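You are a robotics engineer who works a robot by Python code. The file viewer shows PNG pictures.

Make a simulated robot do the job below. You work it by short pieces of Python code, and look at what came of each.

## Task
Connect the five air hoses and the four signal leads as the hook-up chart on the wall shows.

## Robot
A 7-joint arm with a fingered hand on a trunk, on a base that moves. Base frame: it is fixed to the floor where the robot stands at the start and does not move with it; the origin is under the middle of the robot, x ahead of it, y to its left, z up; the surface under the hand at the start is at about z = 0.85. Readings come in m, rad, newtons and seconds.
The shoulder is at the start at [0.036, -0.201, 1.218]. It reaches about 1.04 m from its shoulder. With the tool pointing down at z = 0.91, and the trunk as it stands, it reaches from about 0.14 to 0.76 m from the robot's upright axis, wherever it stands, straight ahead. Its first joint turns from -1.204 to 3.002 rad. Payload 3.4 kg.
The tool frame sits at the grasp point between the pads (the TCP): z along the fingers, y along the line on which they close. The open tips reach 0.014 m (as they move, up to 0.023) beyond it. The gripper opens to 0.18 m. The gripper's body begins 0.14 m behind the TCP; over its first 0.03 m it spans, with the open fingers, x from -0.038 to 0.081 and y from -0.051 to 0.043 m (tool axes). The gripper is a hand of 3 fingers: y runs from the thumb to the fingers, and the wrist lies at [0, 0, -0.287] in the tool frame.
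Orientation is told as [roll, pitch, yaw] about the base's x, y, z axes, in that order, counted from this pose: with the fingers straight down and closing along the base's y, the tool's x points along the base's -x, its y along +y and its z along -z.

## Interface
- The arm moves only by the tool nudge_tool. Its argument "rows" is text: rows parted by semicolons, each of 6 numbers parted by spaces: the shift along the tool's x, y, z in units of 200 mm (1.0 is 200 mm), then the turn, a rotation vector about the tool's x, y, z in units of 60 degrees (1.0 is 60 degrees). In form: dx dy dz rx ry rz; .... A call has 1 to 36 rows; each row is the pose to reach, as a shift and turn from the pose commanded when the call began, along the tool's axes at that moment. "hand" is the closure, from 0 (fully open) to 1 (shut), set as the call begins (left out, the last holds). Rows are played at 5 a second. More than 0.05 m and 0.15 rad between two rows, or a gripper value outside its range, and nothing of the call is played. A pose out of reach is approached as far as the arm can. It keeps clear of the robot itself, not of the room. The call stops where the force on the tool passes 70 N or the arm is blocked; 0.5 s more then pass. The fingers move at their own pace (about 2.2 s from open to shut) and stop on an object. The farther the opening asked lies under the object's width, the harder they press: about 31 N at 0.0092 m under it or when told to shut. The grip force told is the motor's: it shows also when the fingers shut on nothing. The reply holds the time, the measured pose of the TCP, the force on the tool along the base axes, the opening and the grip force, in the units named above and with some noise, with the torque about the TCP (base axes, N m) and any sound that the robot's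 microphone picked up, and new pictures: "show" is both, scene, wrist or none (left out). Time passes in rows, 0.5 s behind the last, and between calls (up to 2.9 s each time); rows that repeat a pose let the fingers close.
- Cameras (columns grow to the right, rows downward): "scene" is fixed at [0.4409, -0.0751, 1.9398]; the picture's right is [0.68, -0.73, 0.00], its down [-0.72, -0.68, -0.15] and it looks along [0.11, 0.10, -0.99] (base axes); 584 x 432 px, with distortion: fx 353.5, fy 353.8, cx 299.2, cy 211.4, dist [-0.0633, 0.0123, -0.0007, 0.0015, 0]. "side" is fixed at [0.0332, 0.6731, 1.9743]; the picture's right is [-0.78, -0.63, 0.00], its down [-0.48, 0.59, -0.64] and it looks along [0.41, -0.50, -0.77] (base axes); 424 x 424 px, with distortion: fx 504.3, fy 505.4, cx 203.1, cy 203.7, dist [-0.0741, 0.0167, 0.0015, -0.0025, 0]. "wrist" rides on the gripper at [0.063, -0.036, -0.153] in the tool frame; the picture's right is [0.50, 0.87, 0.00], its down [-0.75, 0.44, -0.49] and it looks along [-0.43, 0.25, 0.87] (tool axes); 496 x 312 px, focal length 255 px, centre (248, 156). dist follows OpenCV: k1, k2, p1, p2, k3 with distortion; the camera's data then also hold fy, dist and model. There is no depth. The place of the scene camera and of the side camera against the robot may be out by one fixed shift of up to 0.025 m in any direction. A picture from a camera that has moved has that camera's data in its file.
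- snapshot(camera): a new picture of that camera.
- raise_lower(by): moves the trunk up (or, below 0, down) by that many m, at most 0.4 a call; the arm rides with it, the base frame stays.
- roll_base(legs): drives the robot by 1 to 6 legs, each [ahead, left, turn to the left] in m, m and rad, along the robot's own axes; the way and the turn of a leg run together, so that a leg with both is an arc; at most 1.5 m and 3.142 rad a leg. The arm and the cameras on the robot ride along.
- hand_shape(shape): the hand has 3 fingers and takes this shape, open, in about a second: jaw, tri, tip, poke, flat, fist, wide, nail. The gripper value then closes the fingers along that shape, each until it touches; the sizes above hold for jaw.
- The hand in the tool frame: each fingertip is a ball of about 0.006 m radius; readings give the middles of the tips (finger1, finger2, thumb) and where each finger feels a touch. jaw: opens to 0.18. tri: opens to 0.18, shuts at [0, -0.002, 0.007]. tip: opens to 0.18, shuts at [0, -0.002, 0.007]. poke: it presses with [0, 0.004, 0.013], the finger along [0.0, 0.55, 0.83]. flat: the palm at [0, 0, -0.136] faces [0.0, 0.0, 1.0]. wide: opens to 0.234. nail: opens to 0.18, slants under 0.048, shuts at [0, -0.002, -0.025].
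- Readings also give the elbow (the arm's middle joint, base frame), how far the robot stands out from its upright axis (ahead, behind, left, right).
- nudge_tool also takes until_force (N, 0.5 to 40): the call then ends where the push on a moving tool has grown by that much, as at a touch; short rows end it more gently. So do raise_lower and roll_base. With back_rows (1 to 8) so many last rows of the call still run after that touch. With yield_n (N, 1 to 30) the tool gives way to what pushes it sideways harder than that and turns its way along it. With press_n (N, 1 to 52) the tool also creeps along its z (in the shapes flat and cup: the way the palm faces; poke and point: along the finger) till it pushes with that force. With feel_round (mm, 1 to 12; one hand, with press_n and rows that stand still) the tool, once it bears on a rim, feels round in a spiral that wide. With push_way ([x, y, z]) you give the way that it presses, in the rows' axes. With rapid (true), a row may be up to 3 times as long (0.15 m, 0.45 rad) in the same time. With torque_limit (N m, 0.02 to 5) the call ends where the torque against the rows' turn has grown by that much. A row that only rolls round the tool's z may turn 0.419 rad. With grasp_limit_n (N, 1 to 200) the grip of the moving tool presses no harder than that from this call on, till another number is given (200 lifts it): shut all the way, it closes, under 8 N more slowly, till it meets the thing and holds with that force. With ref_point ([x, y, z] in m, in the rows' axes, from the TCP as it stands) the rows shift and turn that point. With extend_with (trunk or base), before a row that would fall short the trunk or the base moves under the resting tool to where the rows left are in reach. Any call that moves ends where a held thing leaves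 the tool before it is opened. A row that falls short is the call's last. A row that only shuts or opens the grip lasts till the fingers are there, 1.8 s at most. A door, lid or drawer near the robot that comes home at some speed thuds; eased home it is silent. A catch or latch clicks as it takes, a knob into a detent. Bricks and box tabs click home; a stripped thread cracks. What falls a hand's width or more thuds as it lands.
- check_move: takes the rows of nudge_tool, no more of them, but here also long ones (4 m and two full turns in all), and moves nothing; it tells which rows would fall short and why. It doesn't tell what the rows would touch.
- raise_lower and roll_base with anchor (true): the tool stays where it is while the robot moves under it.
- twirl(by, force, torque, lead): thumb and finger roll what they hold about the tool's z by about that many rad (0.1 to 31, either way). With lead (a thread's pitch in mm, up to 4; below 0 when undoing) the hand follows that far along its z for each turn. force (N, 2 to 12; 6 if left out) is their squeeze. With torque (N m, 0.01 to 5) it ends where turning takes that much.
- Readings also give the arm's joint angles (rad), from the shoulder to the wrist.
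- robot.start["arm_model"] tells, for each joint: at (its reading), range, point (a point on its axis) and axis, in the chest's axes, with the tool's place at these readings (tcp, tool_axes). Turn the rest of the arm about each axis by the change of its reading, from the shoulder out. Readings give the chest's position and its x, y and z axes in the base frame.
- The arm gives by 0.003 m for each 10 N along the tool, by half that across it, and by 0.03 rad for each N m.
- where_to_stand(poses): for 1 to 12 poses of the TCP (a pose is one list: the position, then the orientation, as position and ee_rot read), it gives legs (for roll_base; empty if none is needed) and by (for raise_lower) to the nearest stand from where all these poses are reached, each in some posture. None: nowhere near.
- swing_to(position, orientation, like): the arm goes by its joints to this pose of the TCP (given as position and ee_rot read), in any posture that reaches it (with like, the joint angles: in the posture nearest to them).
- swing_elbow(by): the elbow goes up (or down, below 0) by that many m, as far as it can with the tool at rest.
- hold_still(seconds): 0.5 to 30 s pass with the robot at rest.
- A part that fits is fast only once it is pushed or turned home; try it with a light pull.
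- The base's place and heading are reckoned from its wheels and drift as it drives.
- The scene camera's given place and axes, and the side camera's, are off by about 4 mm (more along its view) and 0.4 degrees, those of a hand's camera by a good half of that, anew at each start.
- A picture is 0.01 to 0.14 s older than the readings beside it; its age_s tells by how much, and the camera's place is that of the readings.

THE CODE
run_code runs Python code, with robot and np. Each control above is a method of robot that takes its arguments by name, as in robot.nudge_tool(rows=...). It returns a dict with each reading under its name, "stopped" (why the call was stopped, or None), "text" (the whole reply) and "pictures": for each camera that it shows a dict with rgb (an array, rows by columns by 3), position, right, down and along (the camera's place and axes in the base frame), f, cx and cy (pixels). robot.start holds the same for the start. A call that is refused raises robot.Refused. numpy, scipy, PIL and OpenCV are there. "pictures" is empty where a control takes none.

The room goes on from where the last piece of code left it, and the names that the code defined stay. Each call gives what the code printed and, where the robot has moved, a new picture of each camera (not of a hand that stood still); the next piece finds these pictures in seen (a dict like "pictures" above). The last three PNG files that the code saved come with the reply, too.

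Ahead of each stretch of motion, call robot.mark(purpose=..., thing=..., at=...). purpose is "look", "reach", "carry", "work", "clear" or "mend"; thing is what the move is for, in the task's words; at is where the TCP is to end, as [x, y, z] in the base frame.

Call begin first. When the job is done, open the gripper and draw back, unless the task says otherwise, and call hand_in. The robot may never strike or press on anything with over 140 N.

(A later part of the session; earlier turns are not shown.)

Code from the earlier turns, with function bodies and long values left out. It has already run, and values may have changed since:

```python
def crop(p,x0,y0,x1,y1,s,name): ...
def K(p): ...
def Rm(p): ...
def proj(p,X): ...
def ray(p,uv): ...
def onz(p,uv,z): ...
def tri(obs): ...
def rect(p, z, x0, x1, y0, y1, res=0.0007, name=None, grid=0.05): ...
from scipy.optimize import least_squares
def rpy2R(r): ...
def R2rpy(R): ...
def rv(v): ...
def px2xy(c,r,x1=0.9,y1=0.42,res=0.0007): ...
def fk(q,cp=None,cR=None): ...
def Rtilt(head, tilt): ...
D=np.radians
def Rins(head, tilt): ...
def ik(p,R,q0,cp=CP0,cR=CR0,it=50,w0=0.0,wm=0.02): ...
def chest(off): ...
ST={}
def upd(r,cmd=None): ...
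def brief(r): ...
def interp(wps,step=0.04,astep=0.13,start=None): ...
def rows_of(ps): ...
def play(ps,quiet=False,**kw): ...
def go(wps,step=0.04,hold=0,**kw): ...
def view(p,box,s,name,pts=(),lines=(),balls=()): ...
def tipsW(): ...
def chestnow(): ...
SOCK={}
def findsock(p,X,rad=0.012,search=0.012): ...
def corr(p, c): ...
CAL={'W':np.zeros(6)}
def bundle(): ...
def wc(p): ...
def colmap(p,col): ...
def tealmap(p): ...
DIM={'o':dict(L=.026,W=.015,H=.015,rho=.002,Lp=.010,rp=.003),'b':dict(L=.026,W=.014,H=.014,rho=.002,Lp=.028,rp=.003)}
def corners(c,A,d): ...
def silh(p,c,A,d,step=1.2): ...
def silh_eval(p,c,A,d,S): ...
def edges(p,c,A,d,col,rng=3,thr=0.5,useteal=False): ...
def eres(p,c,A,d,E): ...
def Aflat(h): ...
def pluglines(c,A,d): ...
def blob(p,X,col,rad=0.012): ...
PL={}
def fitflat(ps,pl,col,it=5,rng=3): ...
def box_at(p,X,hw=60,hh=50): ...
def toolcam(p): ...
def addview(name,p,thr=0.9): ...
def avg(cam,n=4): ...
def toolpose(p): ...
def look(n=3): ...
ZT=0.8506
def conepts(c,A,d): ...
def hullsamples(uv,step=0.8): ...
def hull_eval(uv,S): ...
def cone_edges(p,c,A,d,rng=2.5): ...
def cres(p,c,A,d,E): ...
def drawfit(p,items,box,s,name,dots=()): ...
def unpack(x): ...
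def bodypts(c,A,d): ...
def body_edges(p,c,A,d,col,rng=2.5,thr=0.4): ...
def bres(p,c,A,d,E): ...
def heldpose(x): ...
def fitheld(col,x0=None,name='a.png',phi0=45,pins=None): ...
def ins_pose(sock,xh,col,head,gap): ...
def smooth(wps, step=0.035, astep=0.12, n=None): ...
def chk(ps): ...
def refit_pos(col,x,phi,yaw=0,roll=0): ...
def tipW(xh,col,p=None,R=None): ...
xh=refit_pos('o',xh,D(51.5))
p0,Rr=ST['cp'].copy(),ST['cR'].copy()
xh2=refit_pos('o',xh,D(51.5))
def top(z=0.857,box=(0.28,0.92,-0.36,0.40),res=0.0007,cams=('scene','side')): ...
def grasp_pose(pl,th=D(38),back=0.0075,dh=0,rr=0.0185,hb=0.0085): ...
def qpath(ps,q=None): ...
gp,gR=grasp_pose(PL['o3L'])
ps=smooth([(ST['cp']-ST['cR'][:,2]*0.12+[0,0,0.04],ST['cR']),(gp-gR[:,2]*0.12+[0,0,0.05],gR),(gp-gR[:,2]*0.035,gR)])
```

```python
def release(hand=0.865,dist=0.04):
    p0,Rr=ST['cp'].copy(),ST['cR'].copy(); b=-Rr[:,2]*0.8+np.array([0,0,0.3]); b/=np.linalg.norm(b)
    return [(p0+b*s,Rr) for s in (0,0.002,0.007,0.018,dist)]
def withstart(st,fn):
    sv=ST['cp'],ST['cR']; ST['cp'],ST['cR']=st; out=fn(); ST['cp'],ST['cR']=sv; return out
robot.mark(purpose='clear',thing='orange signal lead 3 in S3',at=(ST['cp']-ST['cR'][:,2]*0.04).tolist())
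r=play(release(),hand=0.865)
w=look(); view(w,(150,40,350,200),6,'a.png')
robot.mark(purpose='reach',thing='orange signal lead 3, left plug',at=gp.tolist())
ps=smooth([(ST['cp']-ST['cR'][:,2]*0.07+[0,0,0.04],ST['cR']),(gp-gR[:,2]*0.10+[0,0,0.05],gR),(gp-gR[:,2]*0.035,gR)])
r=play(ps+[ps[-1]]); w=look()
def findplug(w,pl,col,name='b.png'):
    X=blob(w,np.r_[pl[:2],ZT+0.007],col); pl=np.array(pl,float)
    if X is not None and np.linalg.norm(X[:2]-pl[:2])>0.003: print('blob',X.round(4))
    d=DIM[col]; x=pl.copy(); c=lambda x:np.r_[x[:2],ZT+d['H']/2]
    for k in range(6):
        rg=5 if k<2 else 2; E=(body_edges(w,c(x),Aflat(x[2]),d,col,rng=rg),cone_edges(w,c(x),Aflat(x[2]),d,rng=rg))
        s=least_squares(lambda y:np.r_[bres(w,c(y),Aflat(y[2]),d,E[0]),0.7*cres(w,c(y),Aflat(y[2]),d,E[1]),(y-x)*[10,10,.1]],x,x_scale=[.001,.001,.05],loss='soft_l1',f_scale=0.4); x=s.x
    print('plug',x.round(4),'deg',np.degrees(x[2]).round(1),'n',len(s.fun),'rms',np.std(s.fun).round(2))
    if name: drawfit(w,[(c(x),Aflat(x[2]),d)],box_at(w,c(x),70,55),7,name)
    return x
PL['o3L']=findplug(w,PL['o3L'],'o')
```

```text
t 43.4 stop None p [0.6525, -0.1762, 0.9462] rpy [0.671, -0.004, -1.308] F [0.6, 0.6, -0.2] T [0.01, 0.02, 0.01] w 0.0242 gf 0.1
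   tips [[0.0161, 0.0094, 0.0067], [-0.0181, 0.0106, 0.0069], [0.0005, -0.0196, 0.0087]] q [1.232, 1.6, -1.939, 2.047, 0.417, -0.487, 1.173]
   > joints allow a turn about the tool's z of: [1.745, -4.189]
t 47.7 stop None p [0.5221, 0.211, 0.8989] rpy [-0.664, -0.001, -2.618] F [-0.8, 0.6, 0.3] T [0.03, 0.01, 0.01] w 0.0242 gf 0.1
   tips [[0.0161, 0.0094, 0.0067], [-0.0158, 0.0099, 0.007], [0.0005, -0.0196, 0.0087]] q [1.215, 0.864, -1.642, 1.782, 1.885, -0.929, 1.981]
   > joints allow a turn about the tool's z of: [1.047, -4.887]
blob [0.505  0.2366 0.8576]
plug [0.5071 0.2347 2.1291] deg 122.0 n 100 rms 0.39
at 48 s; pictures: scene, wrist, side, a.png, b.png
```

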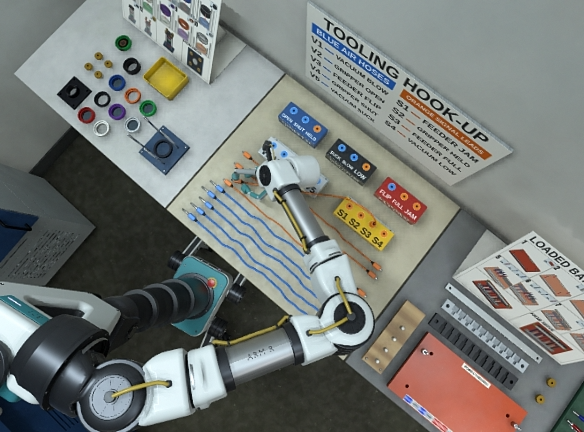

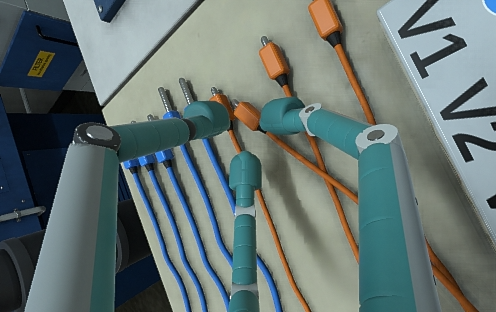

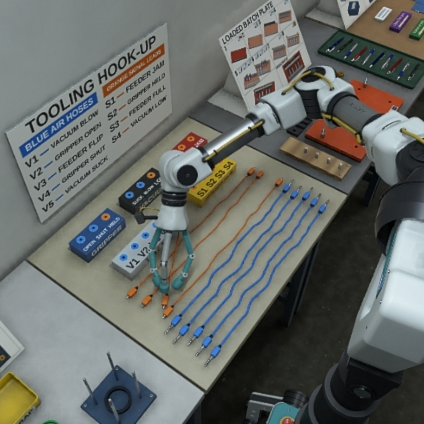

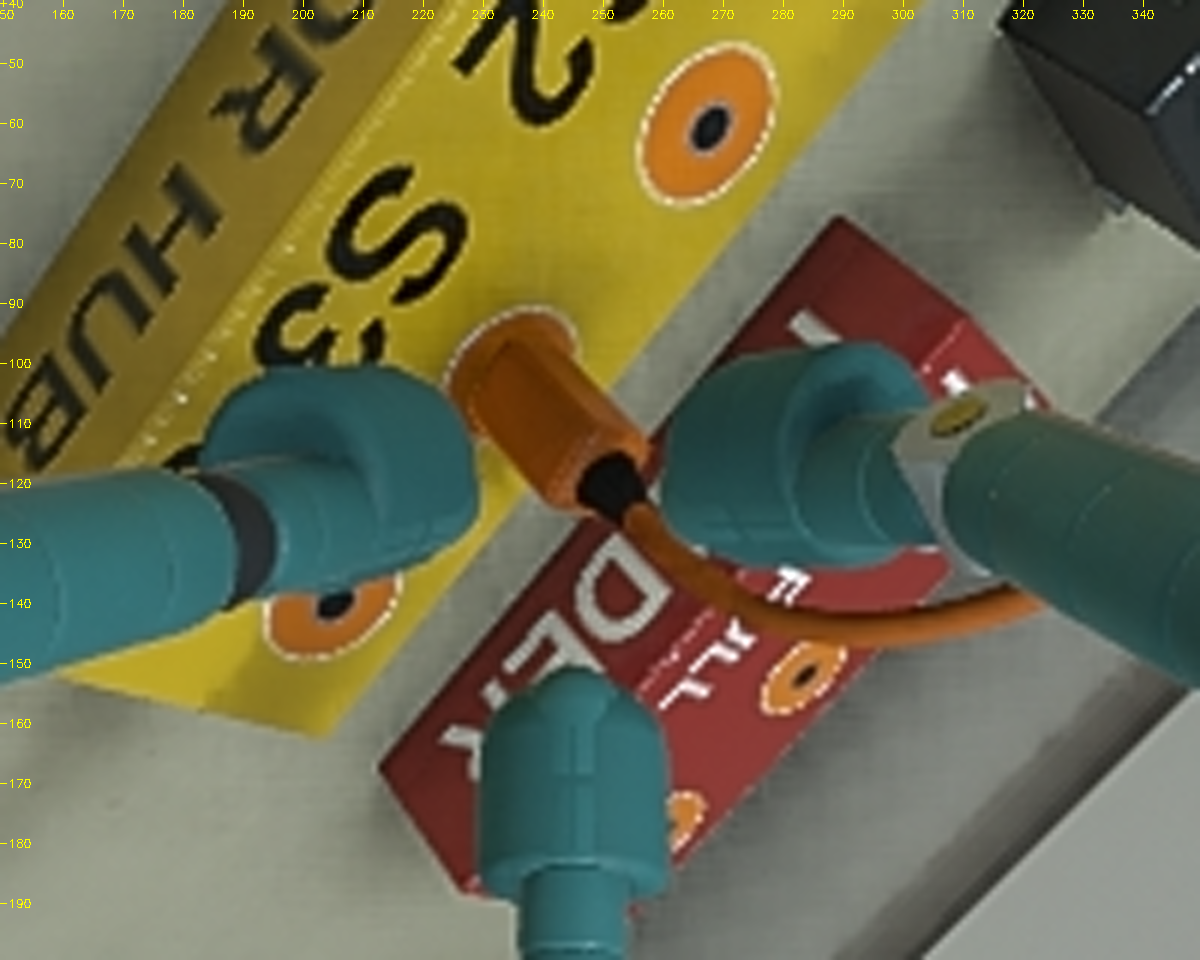

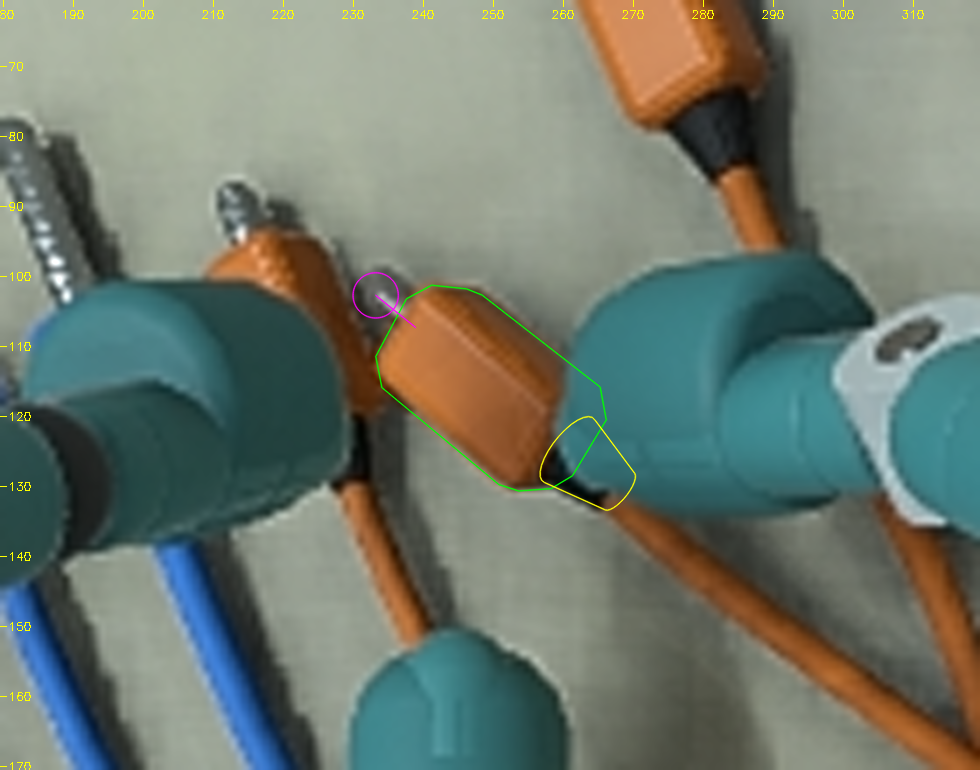

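```python
def descend(pl,th=D(38),back=0.007,dh=0):
    gp,gR=grasp_pose(pl,th,back,dh)
    r=go([(gp-gR[:,2]*0.012,gR,0.012),(gp+[0,0,0.001],gR,0.004),(gp-[0,0,0.0025],gR,0.002)],until_force=2.5)
    w=look(); print('TCP err',((ST['p']-gp)*1e3).round(1),'tips h',[round((t[2]-ZT)*1e3,1) for t in tipsW()]); return w
def pinch():
    p0,Rr=ST['cp'].copy(),ST['cR'].copy()
    r=play([(p0-[0,0,0.001],Rr)]*3,hand=0.92,grasp_limit_n=15); w=look(); print('tips h',[round((t[2]-ZT)*1e3,1) for t in tipsW()]); return w
def lift(h=0.04,back=0.008,lim=30):
    p0,Rr=ST['cp'].copy(),ST['cR'].copy(); b=-np.r_[Rr[:2,2],0]; b/=np.linalg.norm(b)
    return play([(p0+[0,0,h*s]+b*back*s*s,Rr) for s in (0.1,0.25,0.45,0.7,1.0)],hand=1.0,grasp_limit_n=lim)
w=descend(PL['o3L']); view(w,(180,80,320,200),8,'a.png',balls=[(t,0.006) for t in tipsW()])
w=pinch(); view(w,(180,80,320,200),8,'b.png',balls=[(t,0.006) for t in tipsW()])
```

```text
t 50.5 stop stopped in row 8: the force on the tool changed by as much as was asked; the commanded pose now lies on the row's line, as far along as the tool got p [0.5123, 0.2303, 0.8683] rpy [-0.667, 0.003, -2.584] F [-0.5, 0.0, 1.6] T [-0.03, -0.02, -0.03] w 0.0242 gf 0.1
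   tips [[0.0161, 0.0094, 0.0067], [-0.0168, 0.0092, 0.0065], [0.0005, -0.0196, 0.0087]] q [1.164, 0.798, -1.648, 1.73, 1.859, -0.906, 1.95]
   > touch: [[0.0149, 0.0118, 0.0143], [-0.0138, 0.0131, 0.0144], -]
   > joints allow a turn about the tool's z of: [1.571, -4.887]
   > stopped in row 8: the force on the tool changed by as much as was asked; the commanded pose now lies on the row's line, as far along as the tool got
TCP err [ 1.   1.  -0.6] tips h [np.float64(8.1), np.float64(8.3), np.float64(24.4)]
t 52.0 stop None p [0.5111, 0.2293, 0.8678] rpy [-0.669, 0.003, -2.584] F [-0.3, 0.4, -0.2] T [0.04, -0.01, 0.01] w 0.0161 gf 3.2
   tips [[0.0104, 0.0049, 0.0059], [-0.0122, 0.0052, 0.0058], [0.0004, -0.0087, 0.0045]] q [1.164, 0.799, -1.648, 1.731, 1.859, -0.904, 1.948]
   > mean force: [0.07, 0.21, 1.27]
   > touch: [[0.0073, 0.0049, 0.0059], [-0.0068, 0.0049, 0.006], [-0.0002, -0.0058, 0.0088]]
   > joints allow a turn about the tool's z of: [1.571, -4.887]
tips h [np.float64(11.3), np.float64(11.1), np.float64(20.8)]
at 52 s; pictures: scene, wrist, side, a.png, b.png
```

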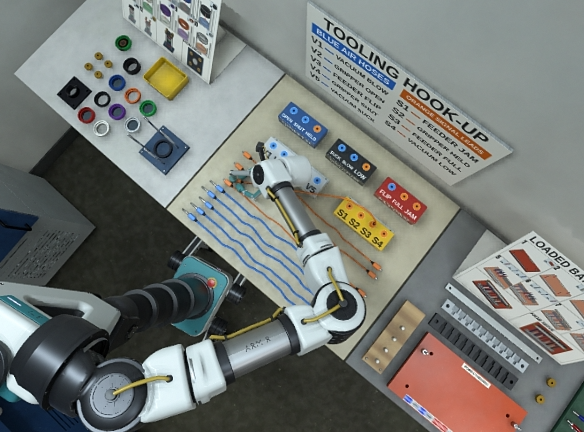

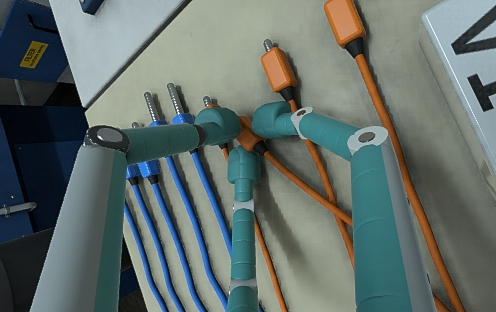

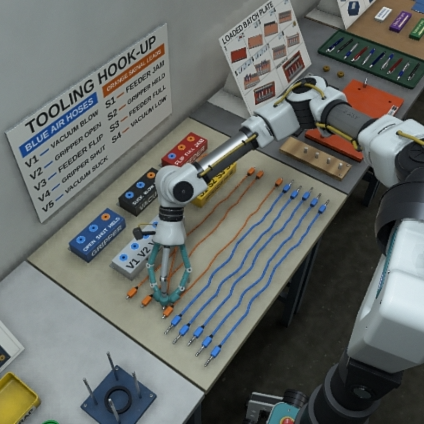

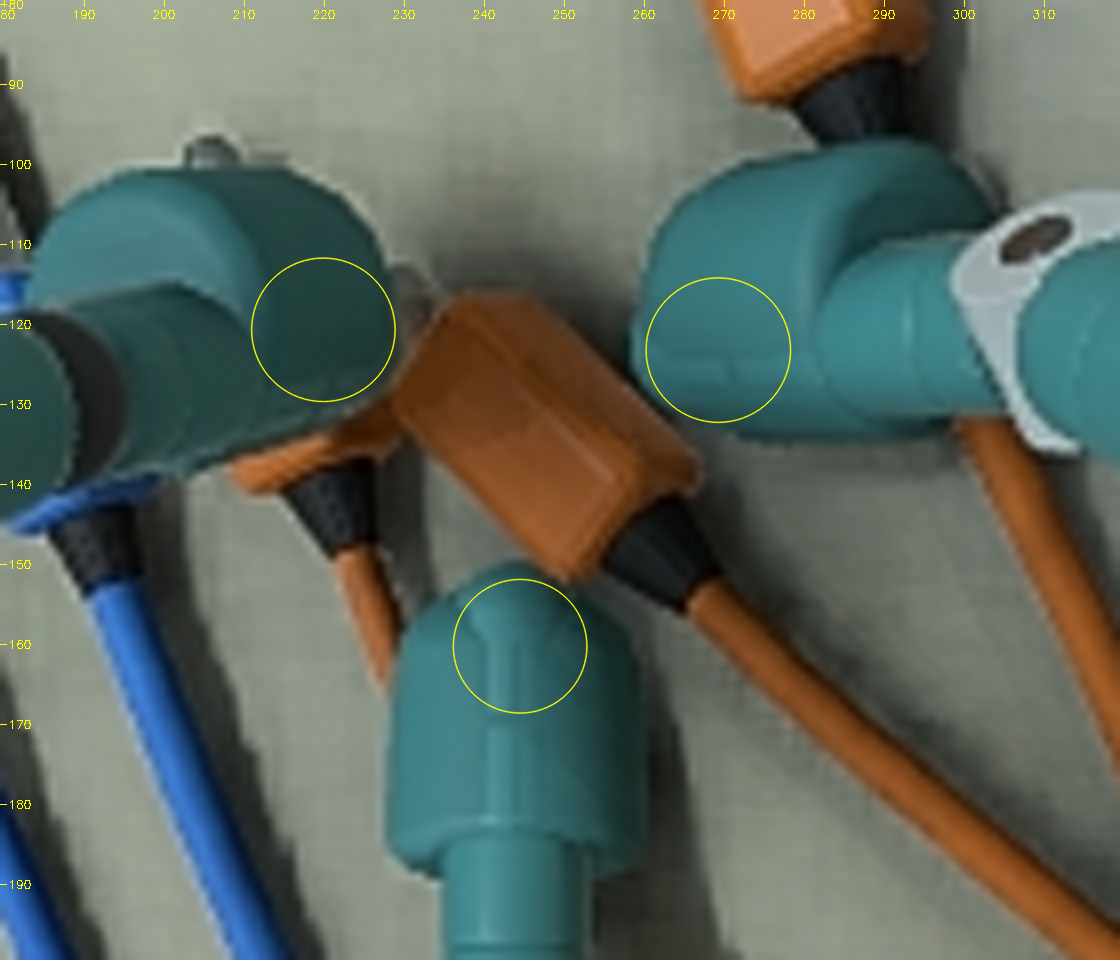

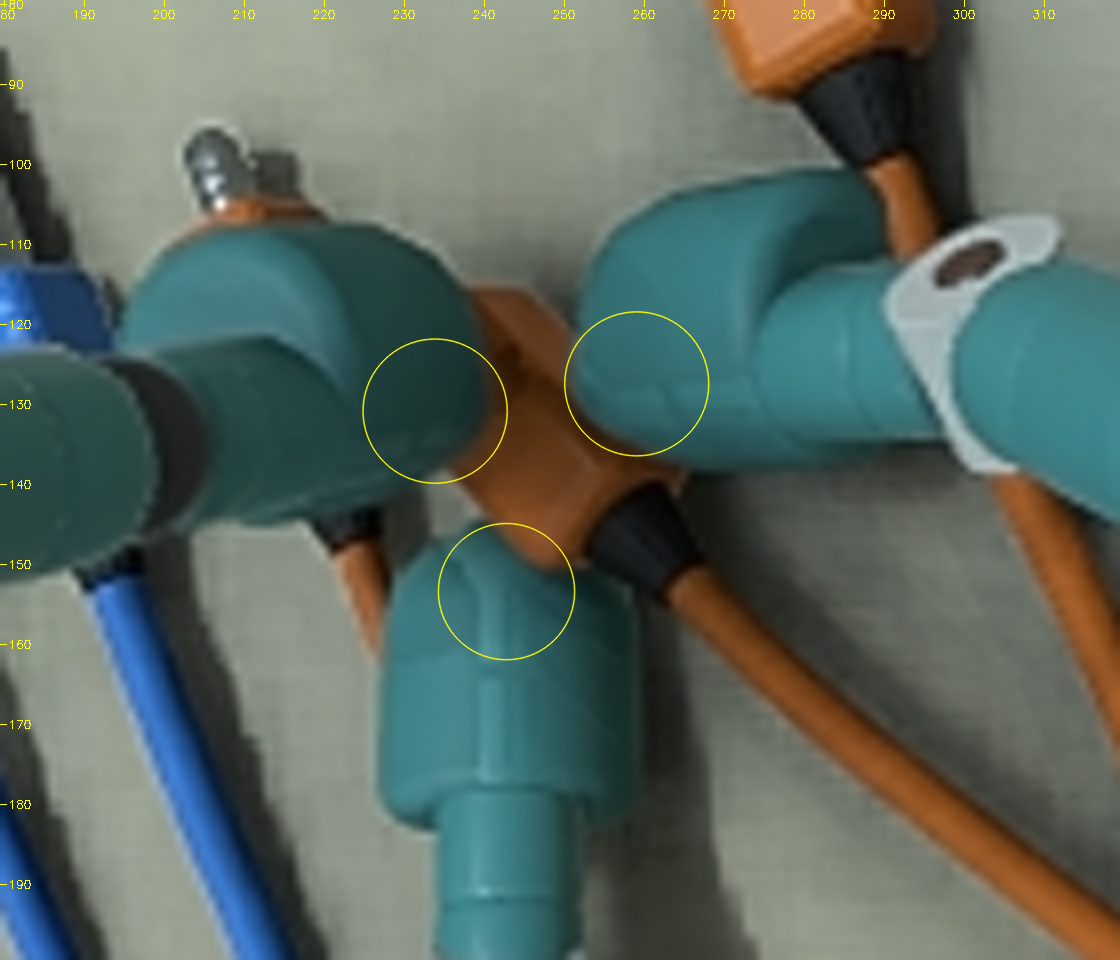

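```python
def lift(lim=30,h2=0.03):
    p0,Rr=ST['cp'].copy(),ST['cR'].copy(); b=-np.r_[Rr[:2,2],0]; b/=np.linalg.norm(b)
    r=play([(p0+[0,0,h],Rr) for h in (0.004,0.010,0.016)],quiet=True); print('lift',r['stopped'],r['width'],r['gripper_force'],r['fingertips'])
    p0=ST['cp'].copy()
    r=play([(p0+[0,0,h2*s]+b*0.012*s,Rr) for s in (0.25,0.5,0.75,1.0)],hand=1.0,grasp_limit_n=lim)
    return look()
robot.mark(purpose='carry',thing='orange signal lead 3, left plug to FEEDER FULL',at=(SOCK['FULL']+[-0.008,0,0.02]).tolist())
w=lift(); xh=fitheld('o',phi0=50)
```

```text
lift None 0.0157 5.8 [[0.0109, 0.0048, 0.0064], [-0.0106, 0.0041, 0.0065], [-0.0003, -0.0084, 0.0052]]
t 54.7 stop stopped in row 4: the held thing left the tool; the commanded pose is now the measured one p [0.5147, 0.2266, 0.8991] rpy [-0.667, 0.003, -2.584] F [-0.2, -0.2, 0.5] T [0.0, -0.02, 0.01] w 0.0 gf 29.5
   tips [[-0.0077, -0.0161, 0.0004], [0.0029, -0.0056, 0.0045], [0.0001, 0.0152, -0.0009]] q [1.197, 0.833, -1.623, 1.78, 1.869, -0.944, 1.983]
   > joints allow a turn about the tool's z of: [1.047, -4.887]
   > stopped in row 4: the held thing left the tool; the commanded pose is now the measured one
Traceback (most recent call last):
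  File "code38", line 9, in <module>
    w=lift(); xh=fitheld('o',phi0=50)
                 ~~~~~~~^^^^^^^^^^^^^
  File "code26", line 46, in fitheld
    c,A=heldpose(x); sd=np.sqrt(np.diag(np.linalg.inv(s.jac.T@s.jac)))
                                        ~~~~~~~~~~~~~^^^^^^^^^^^^^^^
numpy.linalg.LinAlgError: Singular matrix
at 55 s; pictures: scene, wrist, side
```

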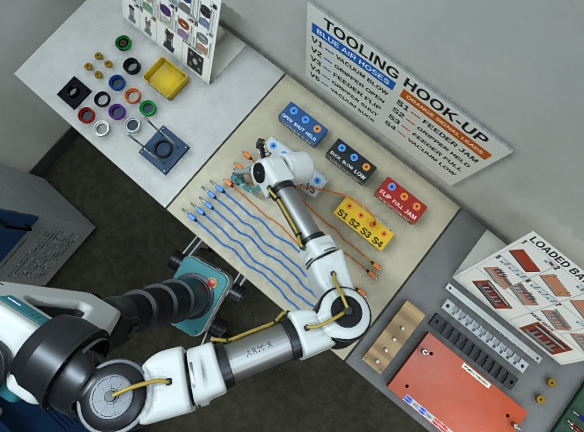

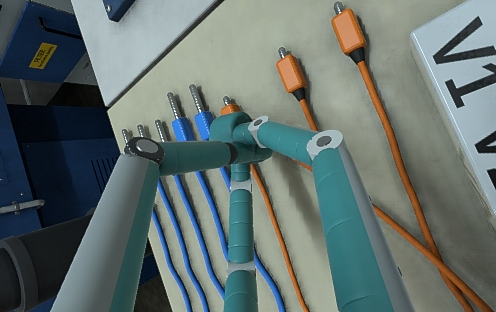

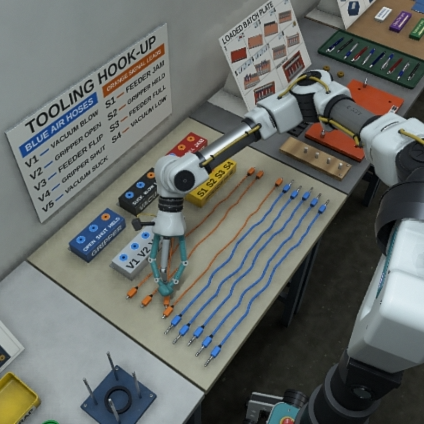

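```python
robot.mark(purpose='mend',thing='orange signal lead 3, left plug: pick it again',at=gp.tolist())
p0,Rr=ST['cp'].copy(),ST['cR'].copy(); gp,gR=grasp_pose(PL['o3L'])
r=go([(gp-gR[:,2]*0.036,gR,0.003)],hand=0.865,grasp_limit_n=12)
w=look(); PL['o3L']=findplug(w,PL['o3L'],'o')
```

```text
t 57.0 stop None p [0.5219, 0.2097, 0.8954] rpy [-0.667, 0.003, -2.584] F [-0.3, -0.3, 0.2] T [-0.02, 0.0, -0.02] w 0.0235 gf 0.0
   tips [[0.0164, 0.01, 0.0076], [-0.0163, 0.0088, 0.0082], [-0.0002, -0.0186, 0.0067]] q [1.189, 0.853, -1.609, 1.756, 1.89, -0.965, 1.934]
   > joints allow a turn about the tool's z of: [1.571, -4.887]
blob [0.5039 0.2338 0.8576]
plug [0.5053 0.2323 2.2519] deg 129.0 n 121 rms 0.46
at 57 s; pictures: scene, wrist, side, b.png
```

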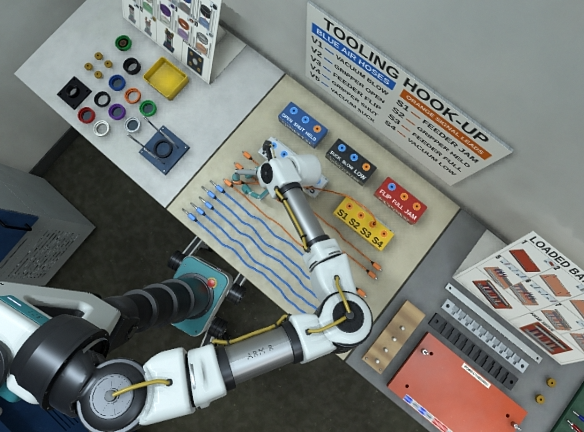

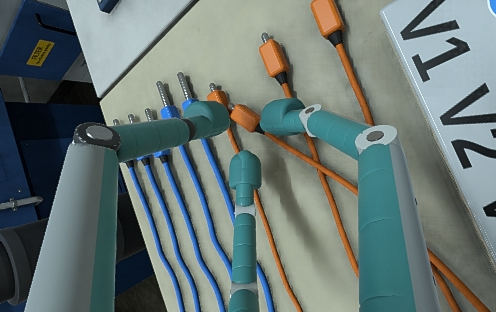

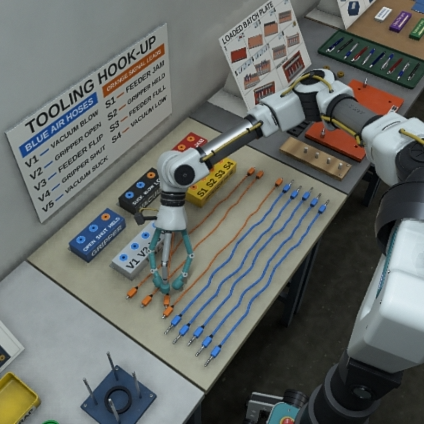

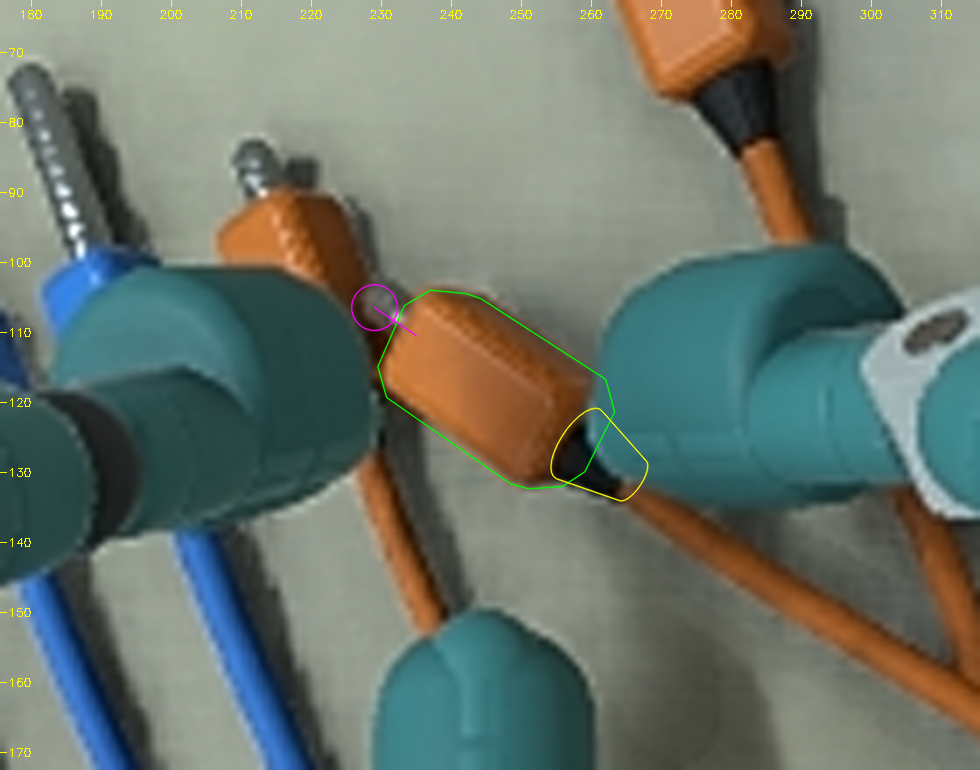

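```python
def descend(pl,th=D(38),back=0.007,dh=0,pre=0.0025):
    gp,gR=grasp_pose(pl,th,back,dh)
    r=go([(gp-gR[:,2]*0.012,gR,0.012),(gp+[0,0,0.001],gR,0.005),(gp-[0,0,pre],gR,0.002)])
    w=look(); print('TCP err',((ST['p']-gp)*1e3).round(1),'tips h',[round(float(t[2]-ZT)*1e3,1) for t in tipsW()]); return w
def pinch(lim=7,dn=0.002):
    p0,Rr=ST['cp'].copy(),ST['cR'].copy()
    r=play([(p0-[0,0,dn],Rr)]*3,hand=1.0,grasp_limit_n=lim); w=look(); print('tips h',[round(float(t[2]-ZT)*1e3,1) for t in tipsW()]); return w
w=descend(PL['o3L']); view(w,(180,80,320,200),8,'a.png',balls=[(t,0.006) for t in tipsW()])
w=pinch(); xh=fitheld('o',phi0=38,name='b.png')
```

```text
t 58.8 stop None p [0.5105, 0.226, 0.8685] rpy [-0.664, 0.002, -2.461] F [-0.2, 0.0, 1.8] T [-0.01, -0.01, 0.0] w 0.0236 gf 0.1
   tips [[0.016, 0.009, 0.0069], [-0.0158, 0.0095, 0.0067], [-0.0002, -0.0186, 0.0067]] q [1.155, 0.759, -1.609, 1.665, 1.892, -1.016, 1.822]
   > touch: [[0.0139, 0.0121, 0.0151], [-0.0138, 0.012, 0.0153], -]
   > joints allow a turn about the tool's z of: [1.222, -4.887]
TCP err [ 1.3 -1.8 -0.4] tips h [8.4, 8.2, 25.5]
t 60.1 stop None p [0.5096, 0.2269, 0.8672] rpy [-0.664, 0.004, -2.461] F [0.4, 0.5, 2.9] T [0.05, 0.03, -0.01] w 0.0139 gf 6.9
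   tips [[0.0111, 0.0051, 0.0073], [-0.0109, 0.0046, 0.0062], [-0.0003, -0.0119, 0.006]] q [1.152, 0.757, -1.609, 1.66, 1.894, -1.014, 1.817]
   > mean force: [0.02, 0.13, 2.61]
   > touch: [[0.0068, 0.0051, 0.007], [-0.0071, 0.0044, 0.0068], [0.0001, -0.0097, 0.0116]]
   > joints allow a turn about the tool's z of: [1.222, -4.887]
tips h [8.7, 9.9, 20.2]
held: phi 42.8 yaw -1.2 roll 0.5 sd [1.  0.4 0.9] tips in plug frame mm [[-7.1, -11.0, 1.9], [-7.9, 11.0, 2.8], [4.3, 0.7, 14.3]] n 47 22 rms 0.5
at 60 s; pictures: scene, wrist, side, a.png, b.png
```

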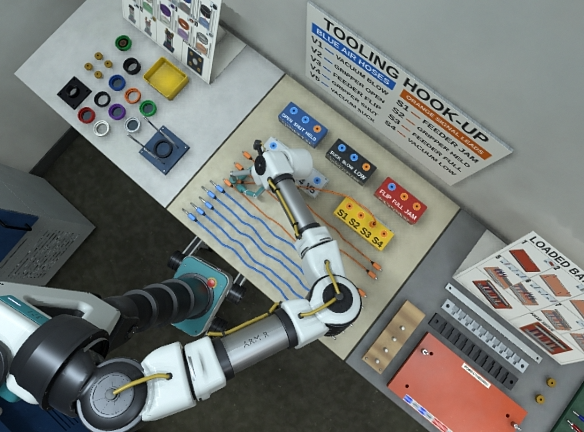

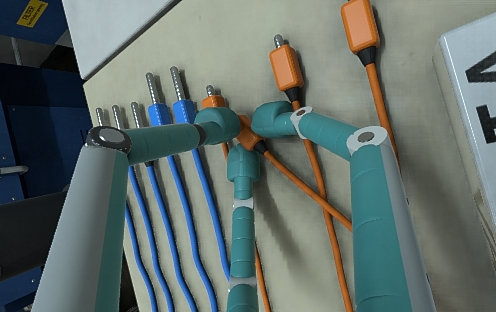

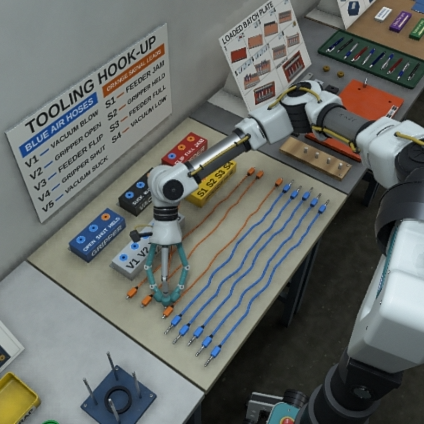

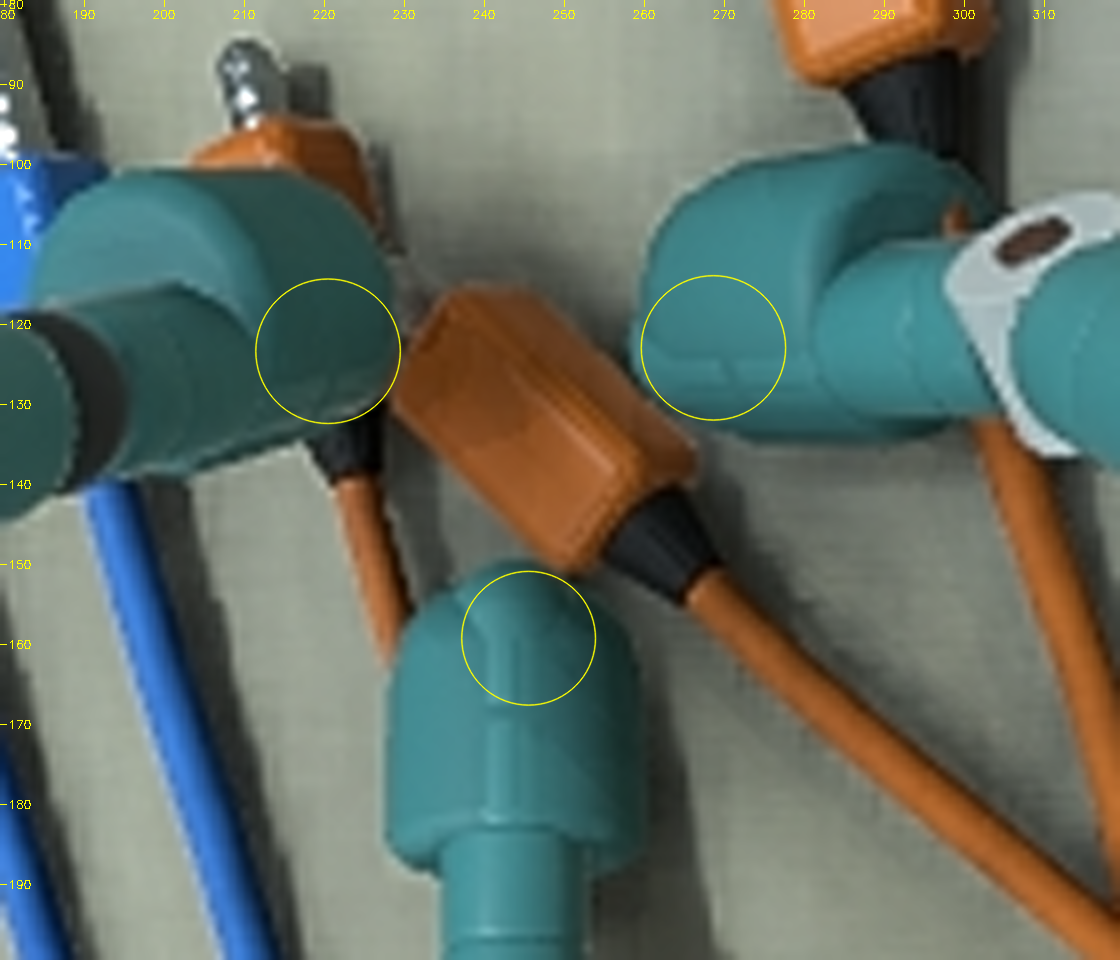

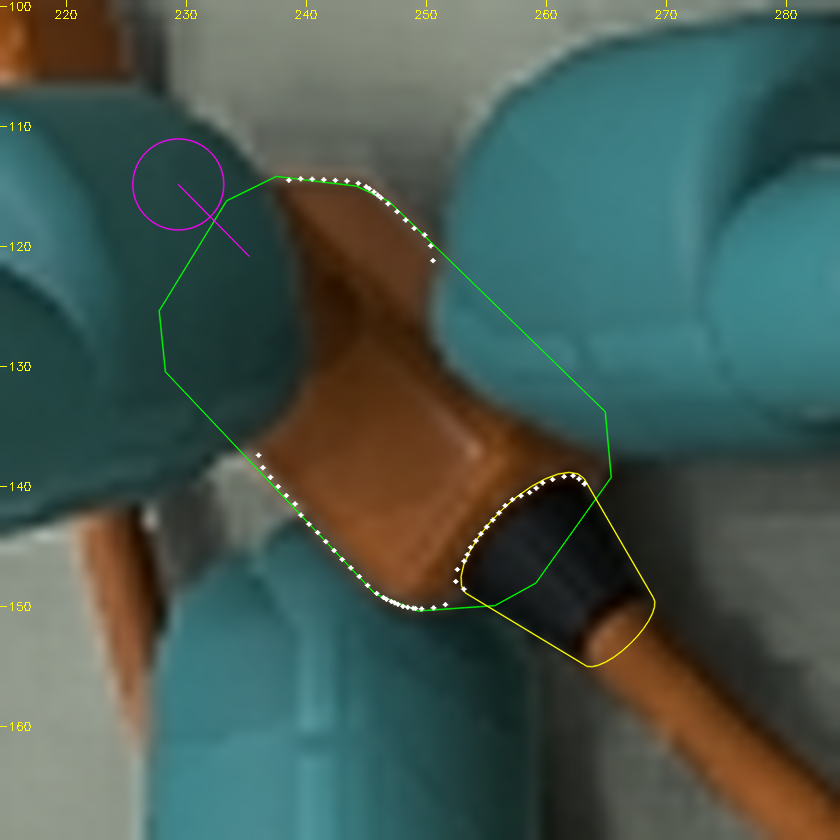

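```python
robot.mark(purpose='carry',thing='orange signal lead 3, left plug to FEEDER FULL',at=(SOCK['FULL']+[-0.008,0,0.02]).tolist())
p0,Rr=ST['cp'].copy(),ST['cR'].copy(); b=-np.r_[Rr[:2,2],0]; b/=np.linalg.norm(b)
r=play([(p0+[0,0,h],Rr) for h in (0.005,0.012,0.02)]); w=look(); xh=fitheld('o',xh,name='a.png')
p0=ST['cp'].copy()
r=play([(p0+[0,0,h]+b*h,Rr) for h in (0.003,0.006)],grasp_limit_n=12); w=look(); xh=fitheld('o',xh,name='b.png')
```

```text
t 61.4 stop None p [0.5097, 0.2266, 0.8846] rpy [-0.665, 0.002, -2.462] F [0.3, 1.0, -0.6] T [-0.01, 0.0, 0.02] w 0.0132 gf 6.8
   tips [[0.0111, 0.0051, 0.0073], [-0.0109, 0.0046, 0.0062], [0.0, -0.0087, 0.0064]] q [1.192, 0.775, -1.623, 1.698, 1.908, -1.019, 1.845]
   > touch: [[0.0071, 0.0054, 0.0074], [-0.0064, 0.0053, 0.0067], [0.0006, -0.0053, 0.0091]]
   > joints allow a turn about the tool's z of: [1.222, -4.887]
held: phi 44.9 yaw -1.4 roll -0.1 sd [1.1 0.4 0.9] tips in plug frame mm [[-6.9, -11.0, 1.3], [-7.9, 11.0, 2.5], [2.0, 0.3, 11.7]] n 42 31 rms 1.06
t 62.5 stop None p [0.514, 0.224, 0.8918] rpy [-0.665, 0.002, -2.462] F [0.5, -0.3, -0.7] T [-0.02, 0.02, 0.0] w 0.0118 gf 11.9
   tips [[0.0111, 0.0059, 0.0072], [-0.0101, 0.0057, 0.0076], [0.0, -0.0062, 0.0043]] q [1.199, 0.784, -1.614, 1.7, 1.916, -1.033, 1.84]
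   > touch: [[0.0071, 0.0066, 0.0067], [-0.0075, 0.0064, 0.0068], [0.0001, -0.003, 0.008]]
   > joints allow a turn about the tool's z of: [1.222, -4.887]
held: phi 47.6 yaw -1.0 roll 0.4 sd [1.  0.3 1. ] tips in plug frame mm [[-6.3, -10.6, 0.7], [-6.3, 10.6, 0.4], [-0.5, 0.7, 11.5]] n 38 41 rms 0.73
at 62 s; pictures: scene, wrist, side, a.png, b.png
```

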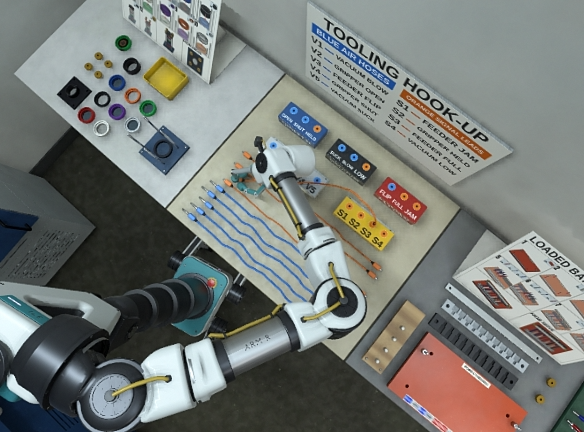

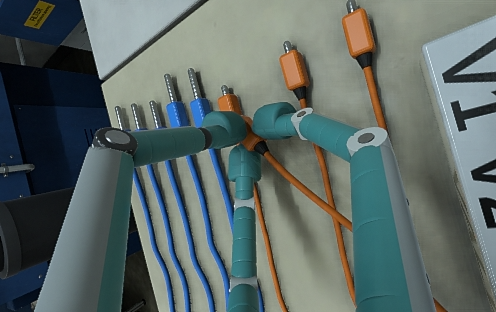

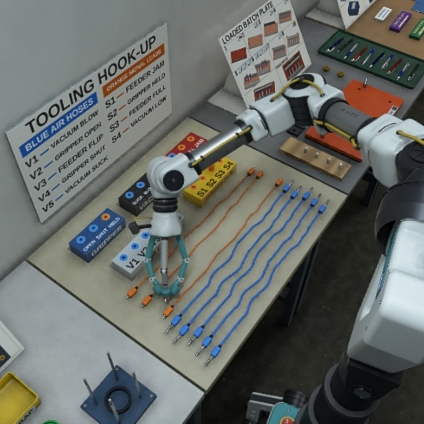

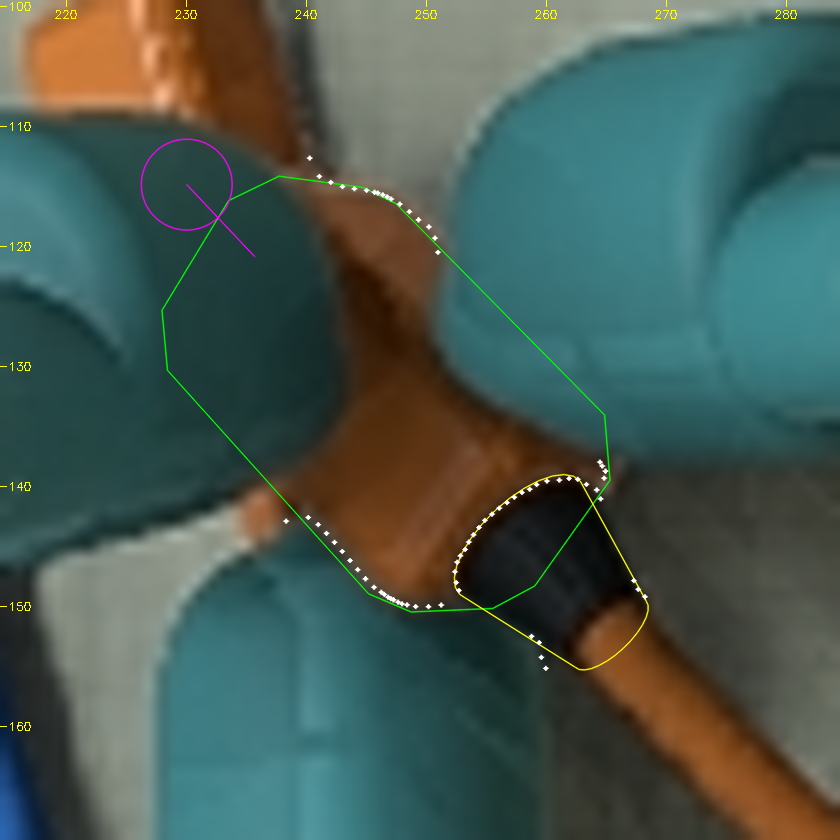

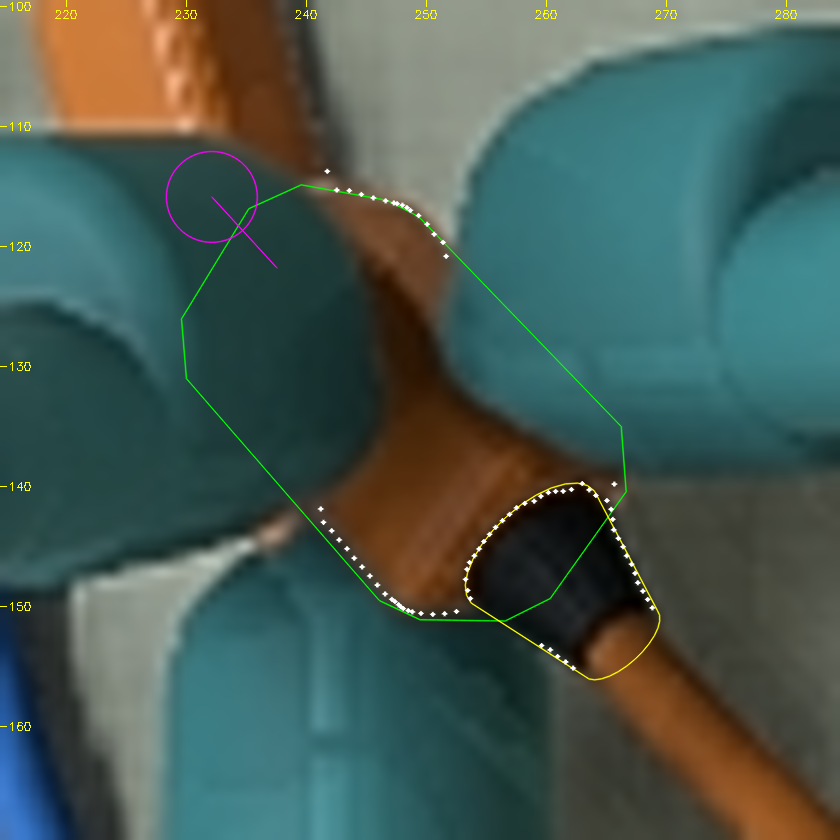

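```python
p0=ST['cp'].copy()
r=play([(p0+[0,0,h]+b*h,Rr) for h in (0.005,0.01,0.015)],grasp_limit_n=19); w=look(); xh=fitheld('o',xh,name='b.png')
top()
```

```text
t 63.8 stop None p [0.5238, 0.2109, 0.9071] rpy [-0.665, 0.002, -2.462] F [0.8, 0.7, 0.0] T [-0.01, 0.05, 0.02] w 0.0116 gf 18.7
   tips [[0.0102, 0.0065, 0.0065], [-0.0101, 0.0057, 0.0076], [0.0004, -0.0038, 0.0042]] q [1.218, 0.808, -1.595, 1.696, 1.941, -1.072, 1.824]
   > touch: [[0.0067, 0.0064, 0.0064], [-0.0069, 0.0065, 0.0055], [-0.0006, -0.001, 0.0071]]
   > joints allow a turn about the tool's z of: [1.222, -4.887]
held: phi 50.0 yaw -0.5 roll -0.1 sd [1.1 0.3 0.8] tips in plug frame mm [[-7.5, -10.2, 1.5], [-6.3, 10.1, 1.4], [-2.7, -0.3, 10.8]] n 32 37 rms 0.62
at 64 s; pictures: scene, wrist, side, b.png, t1.png, t2.png
```

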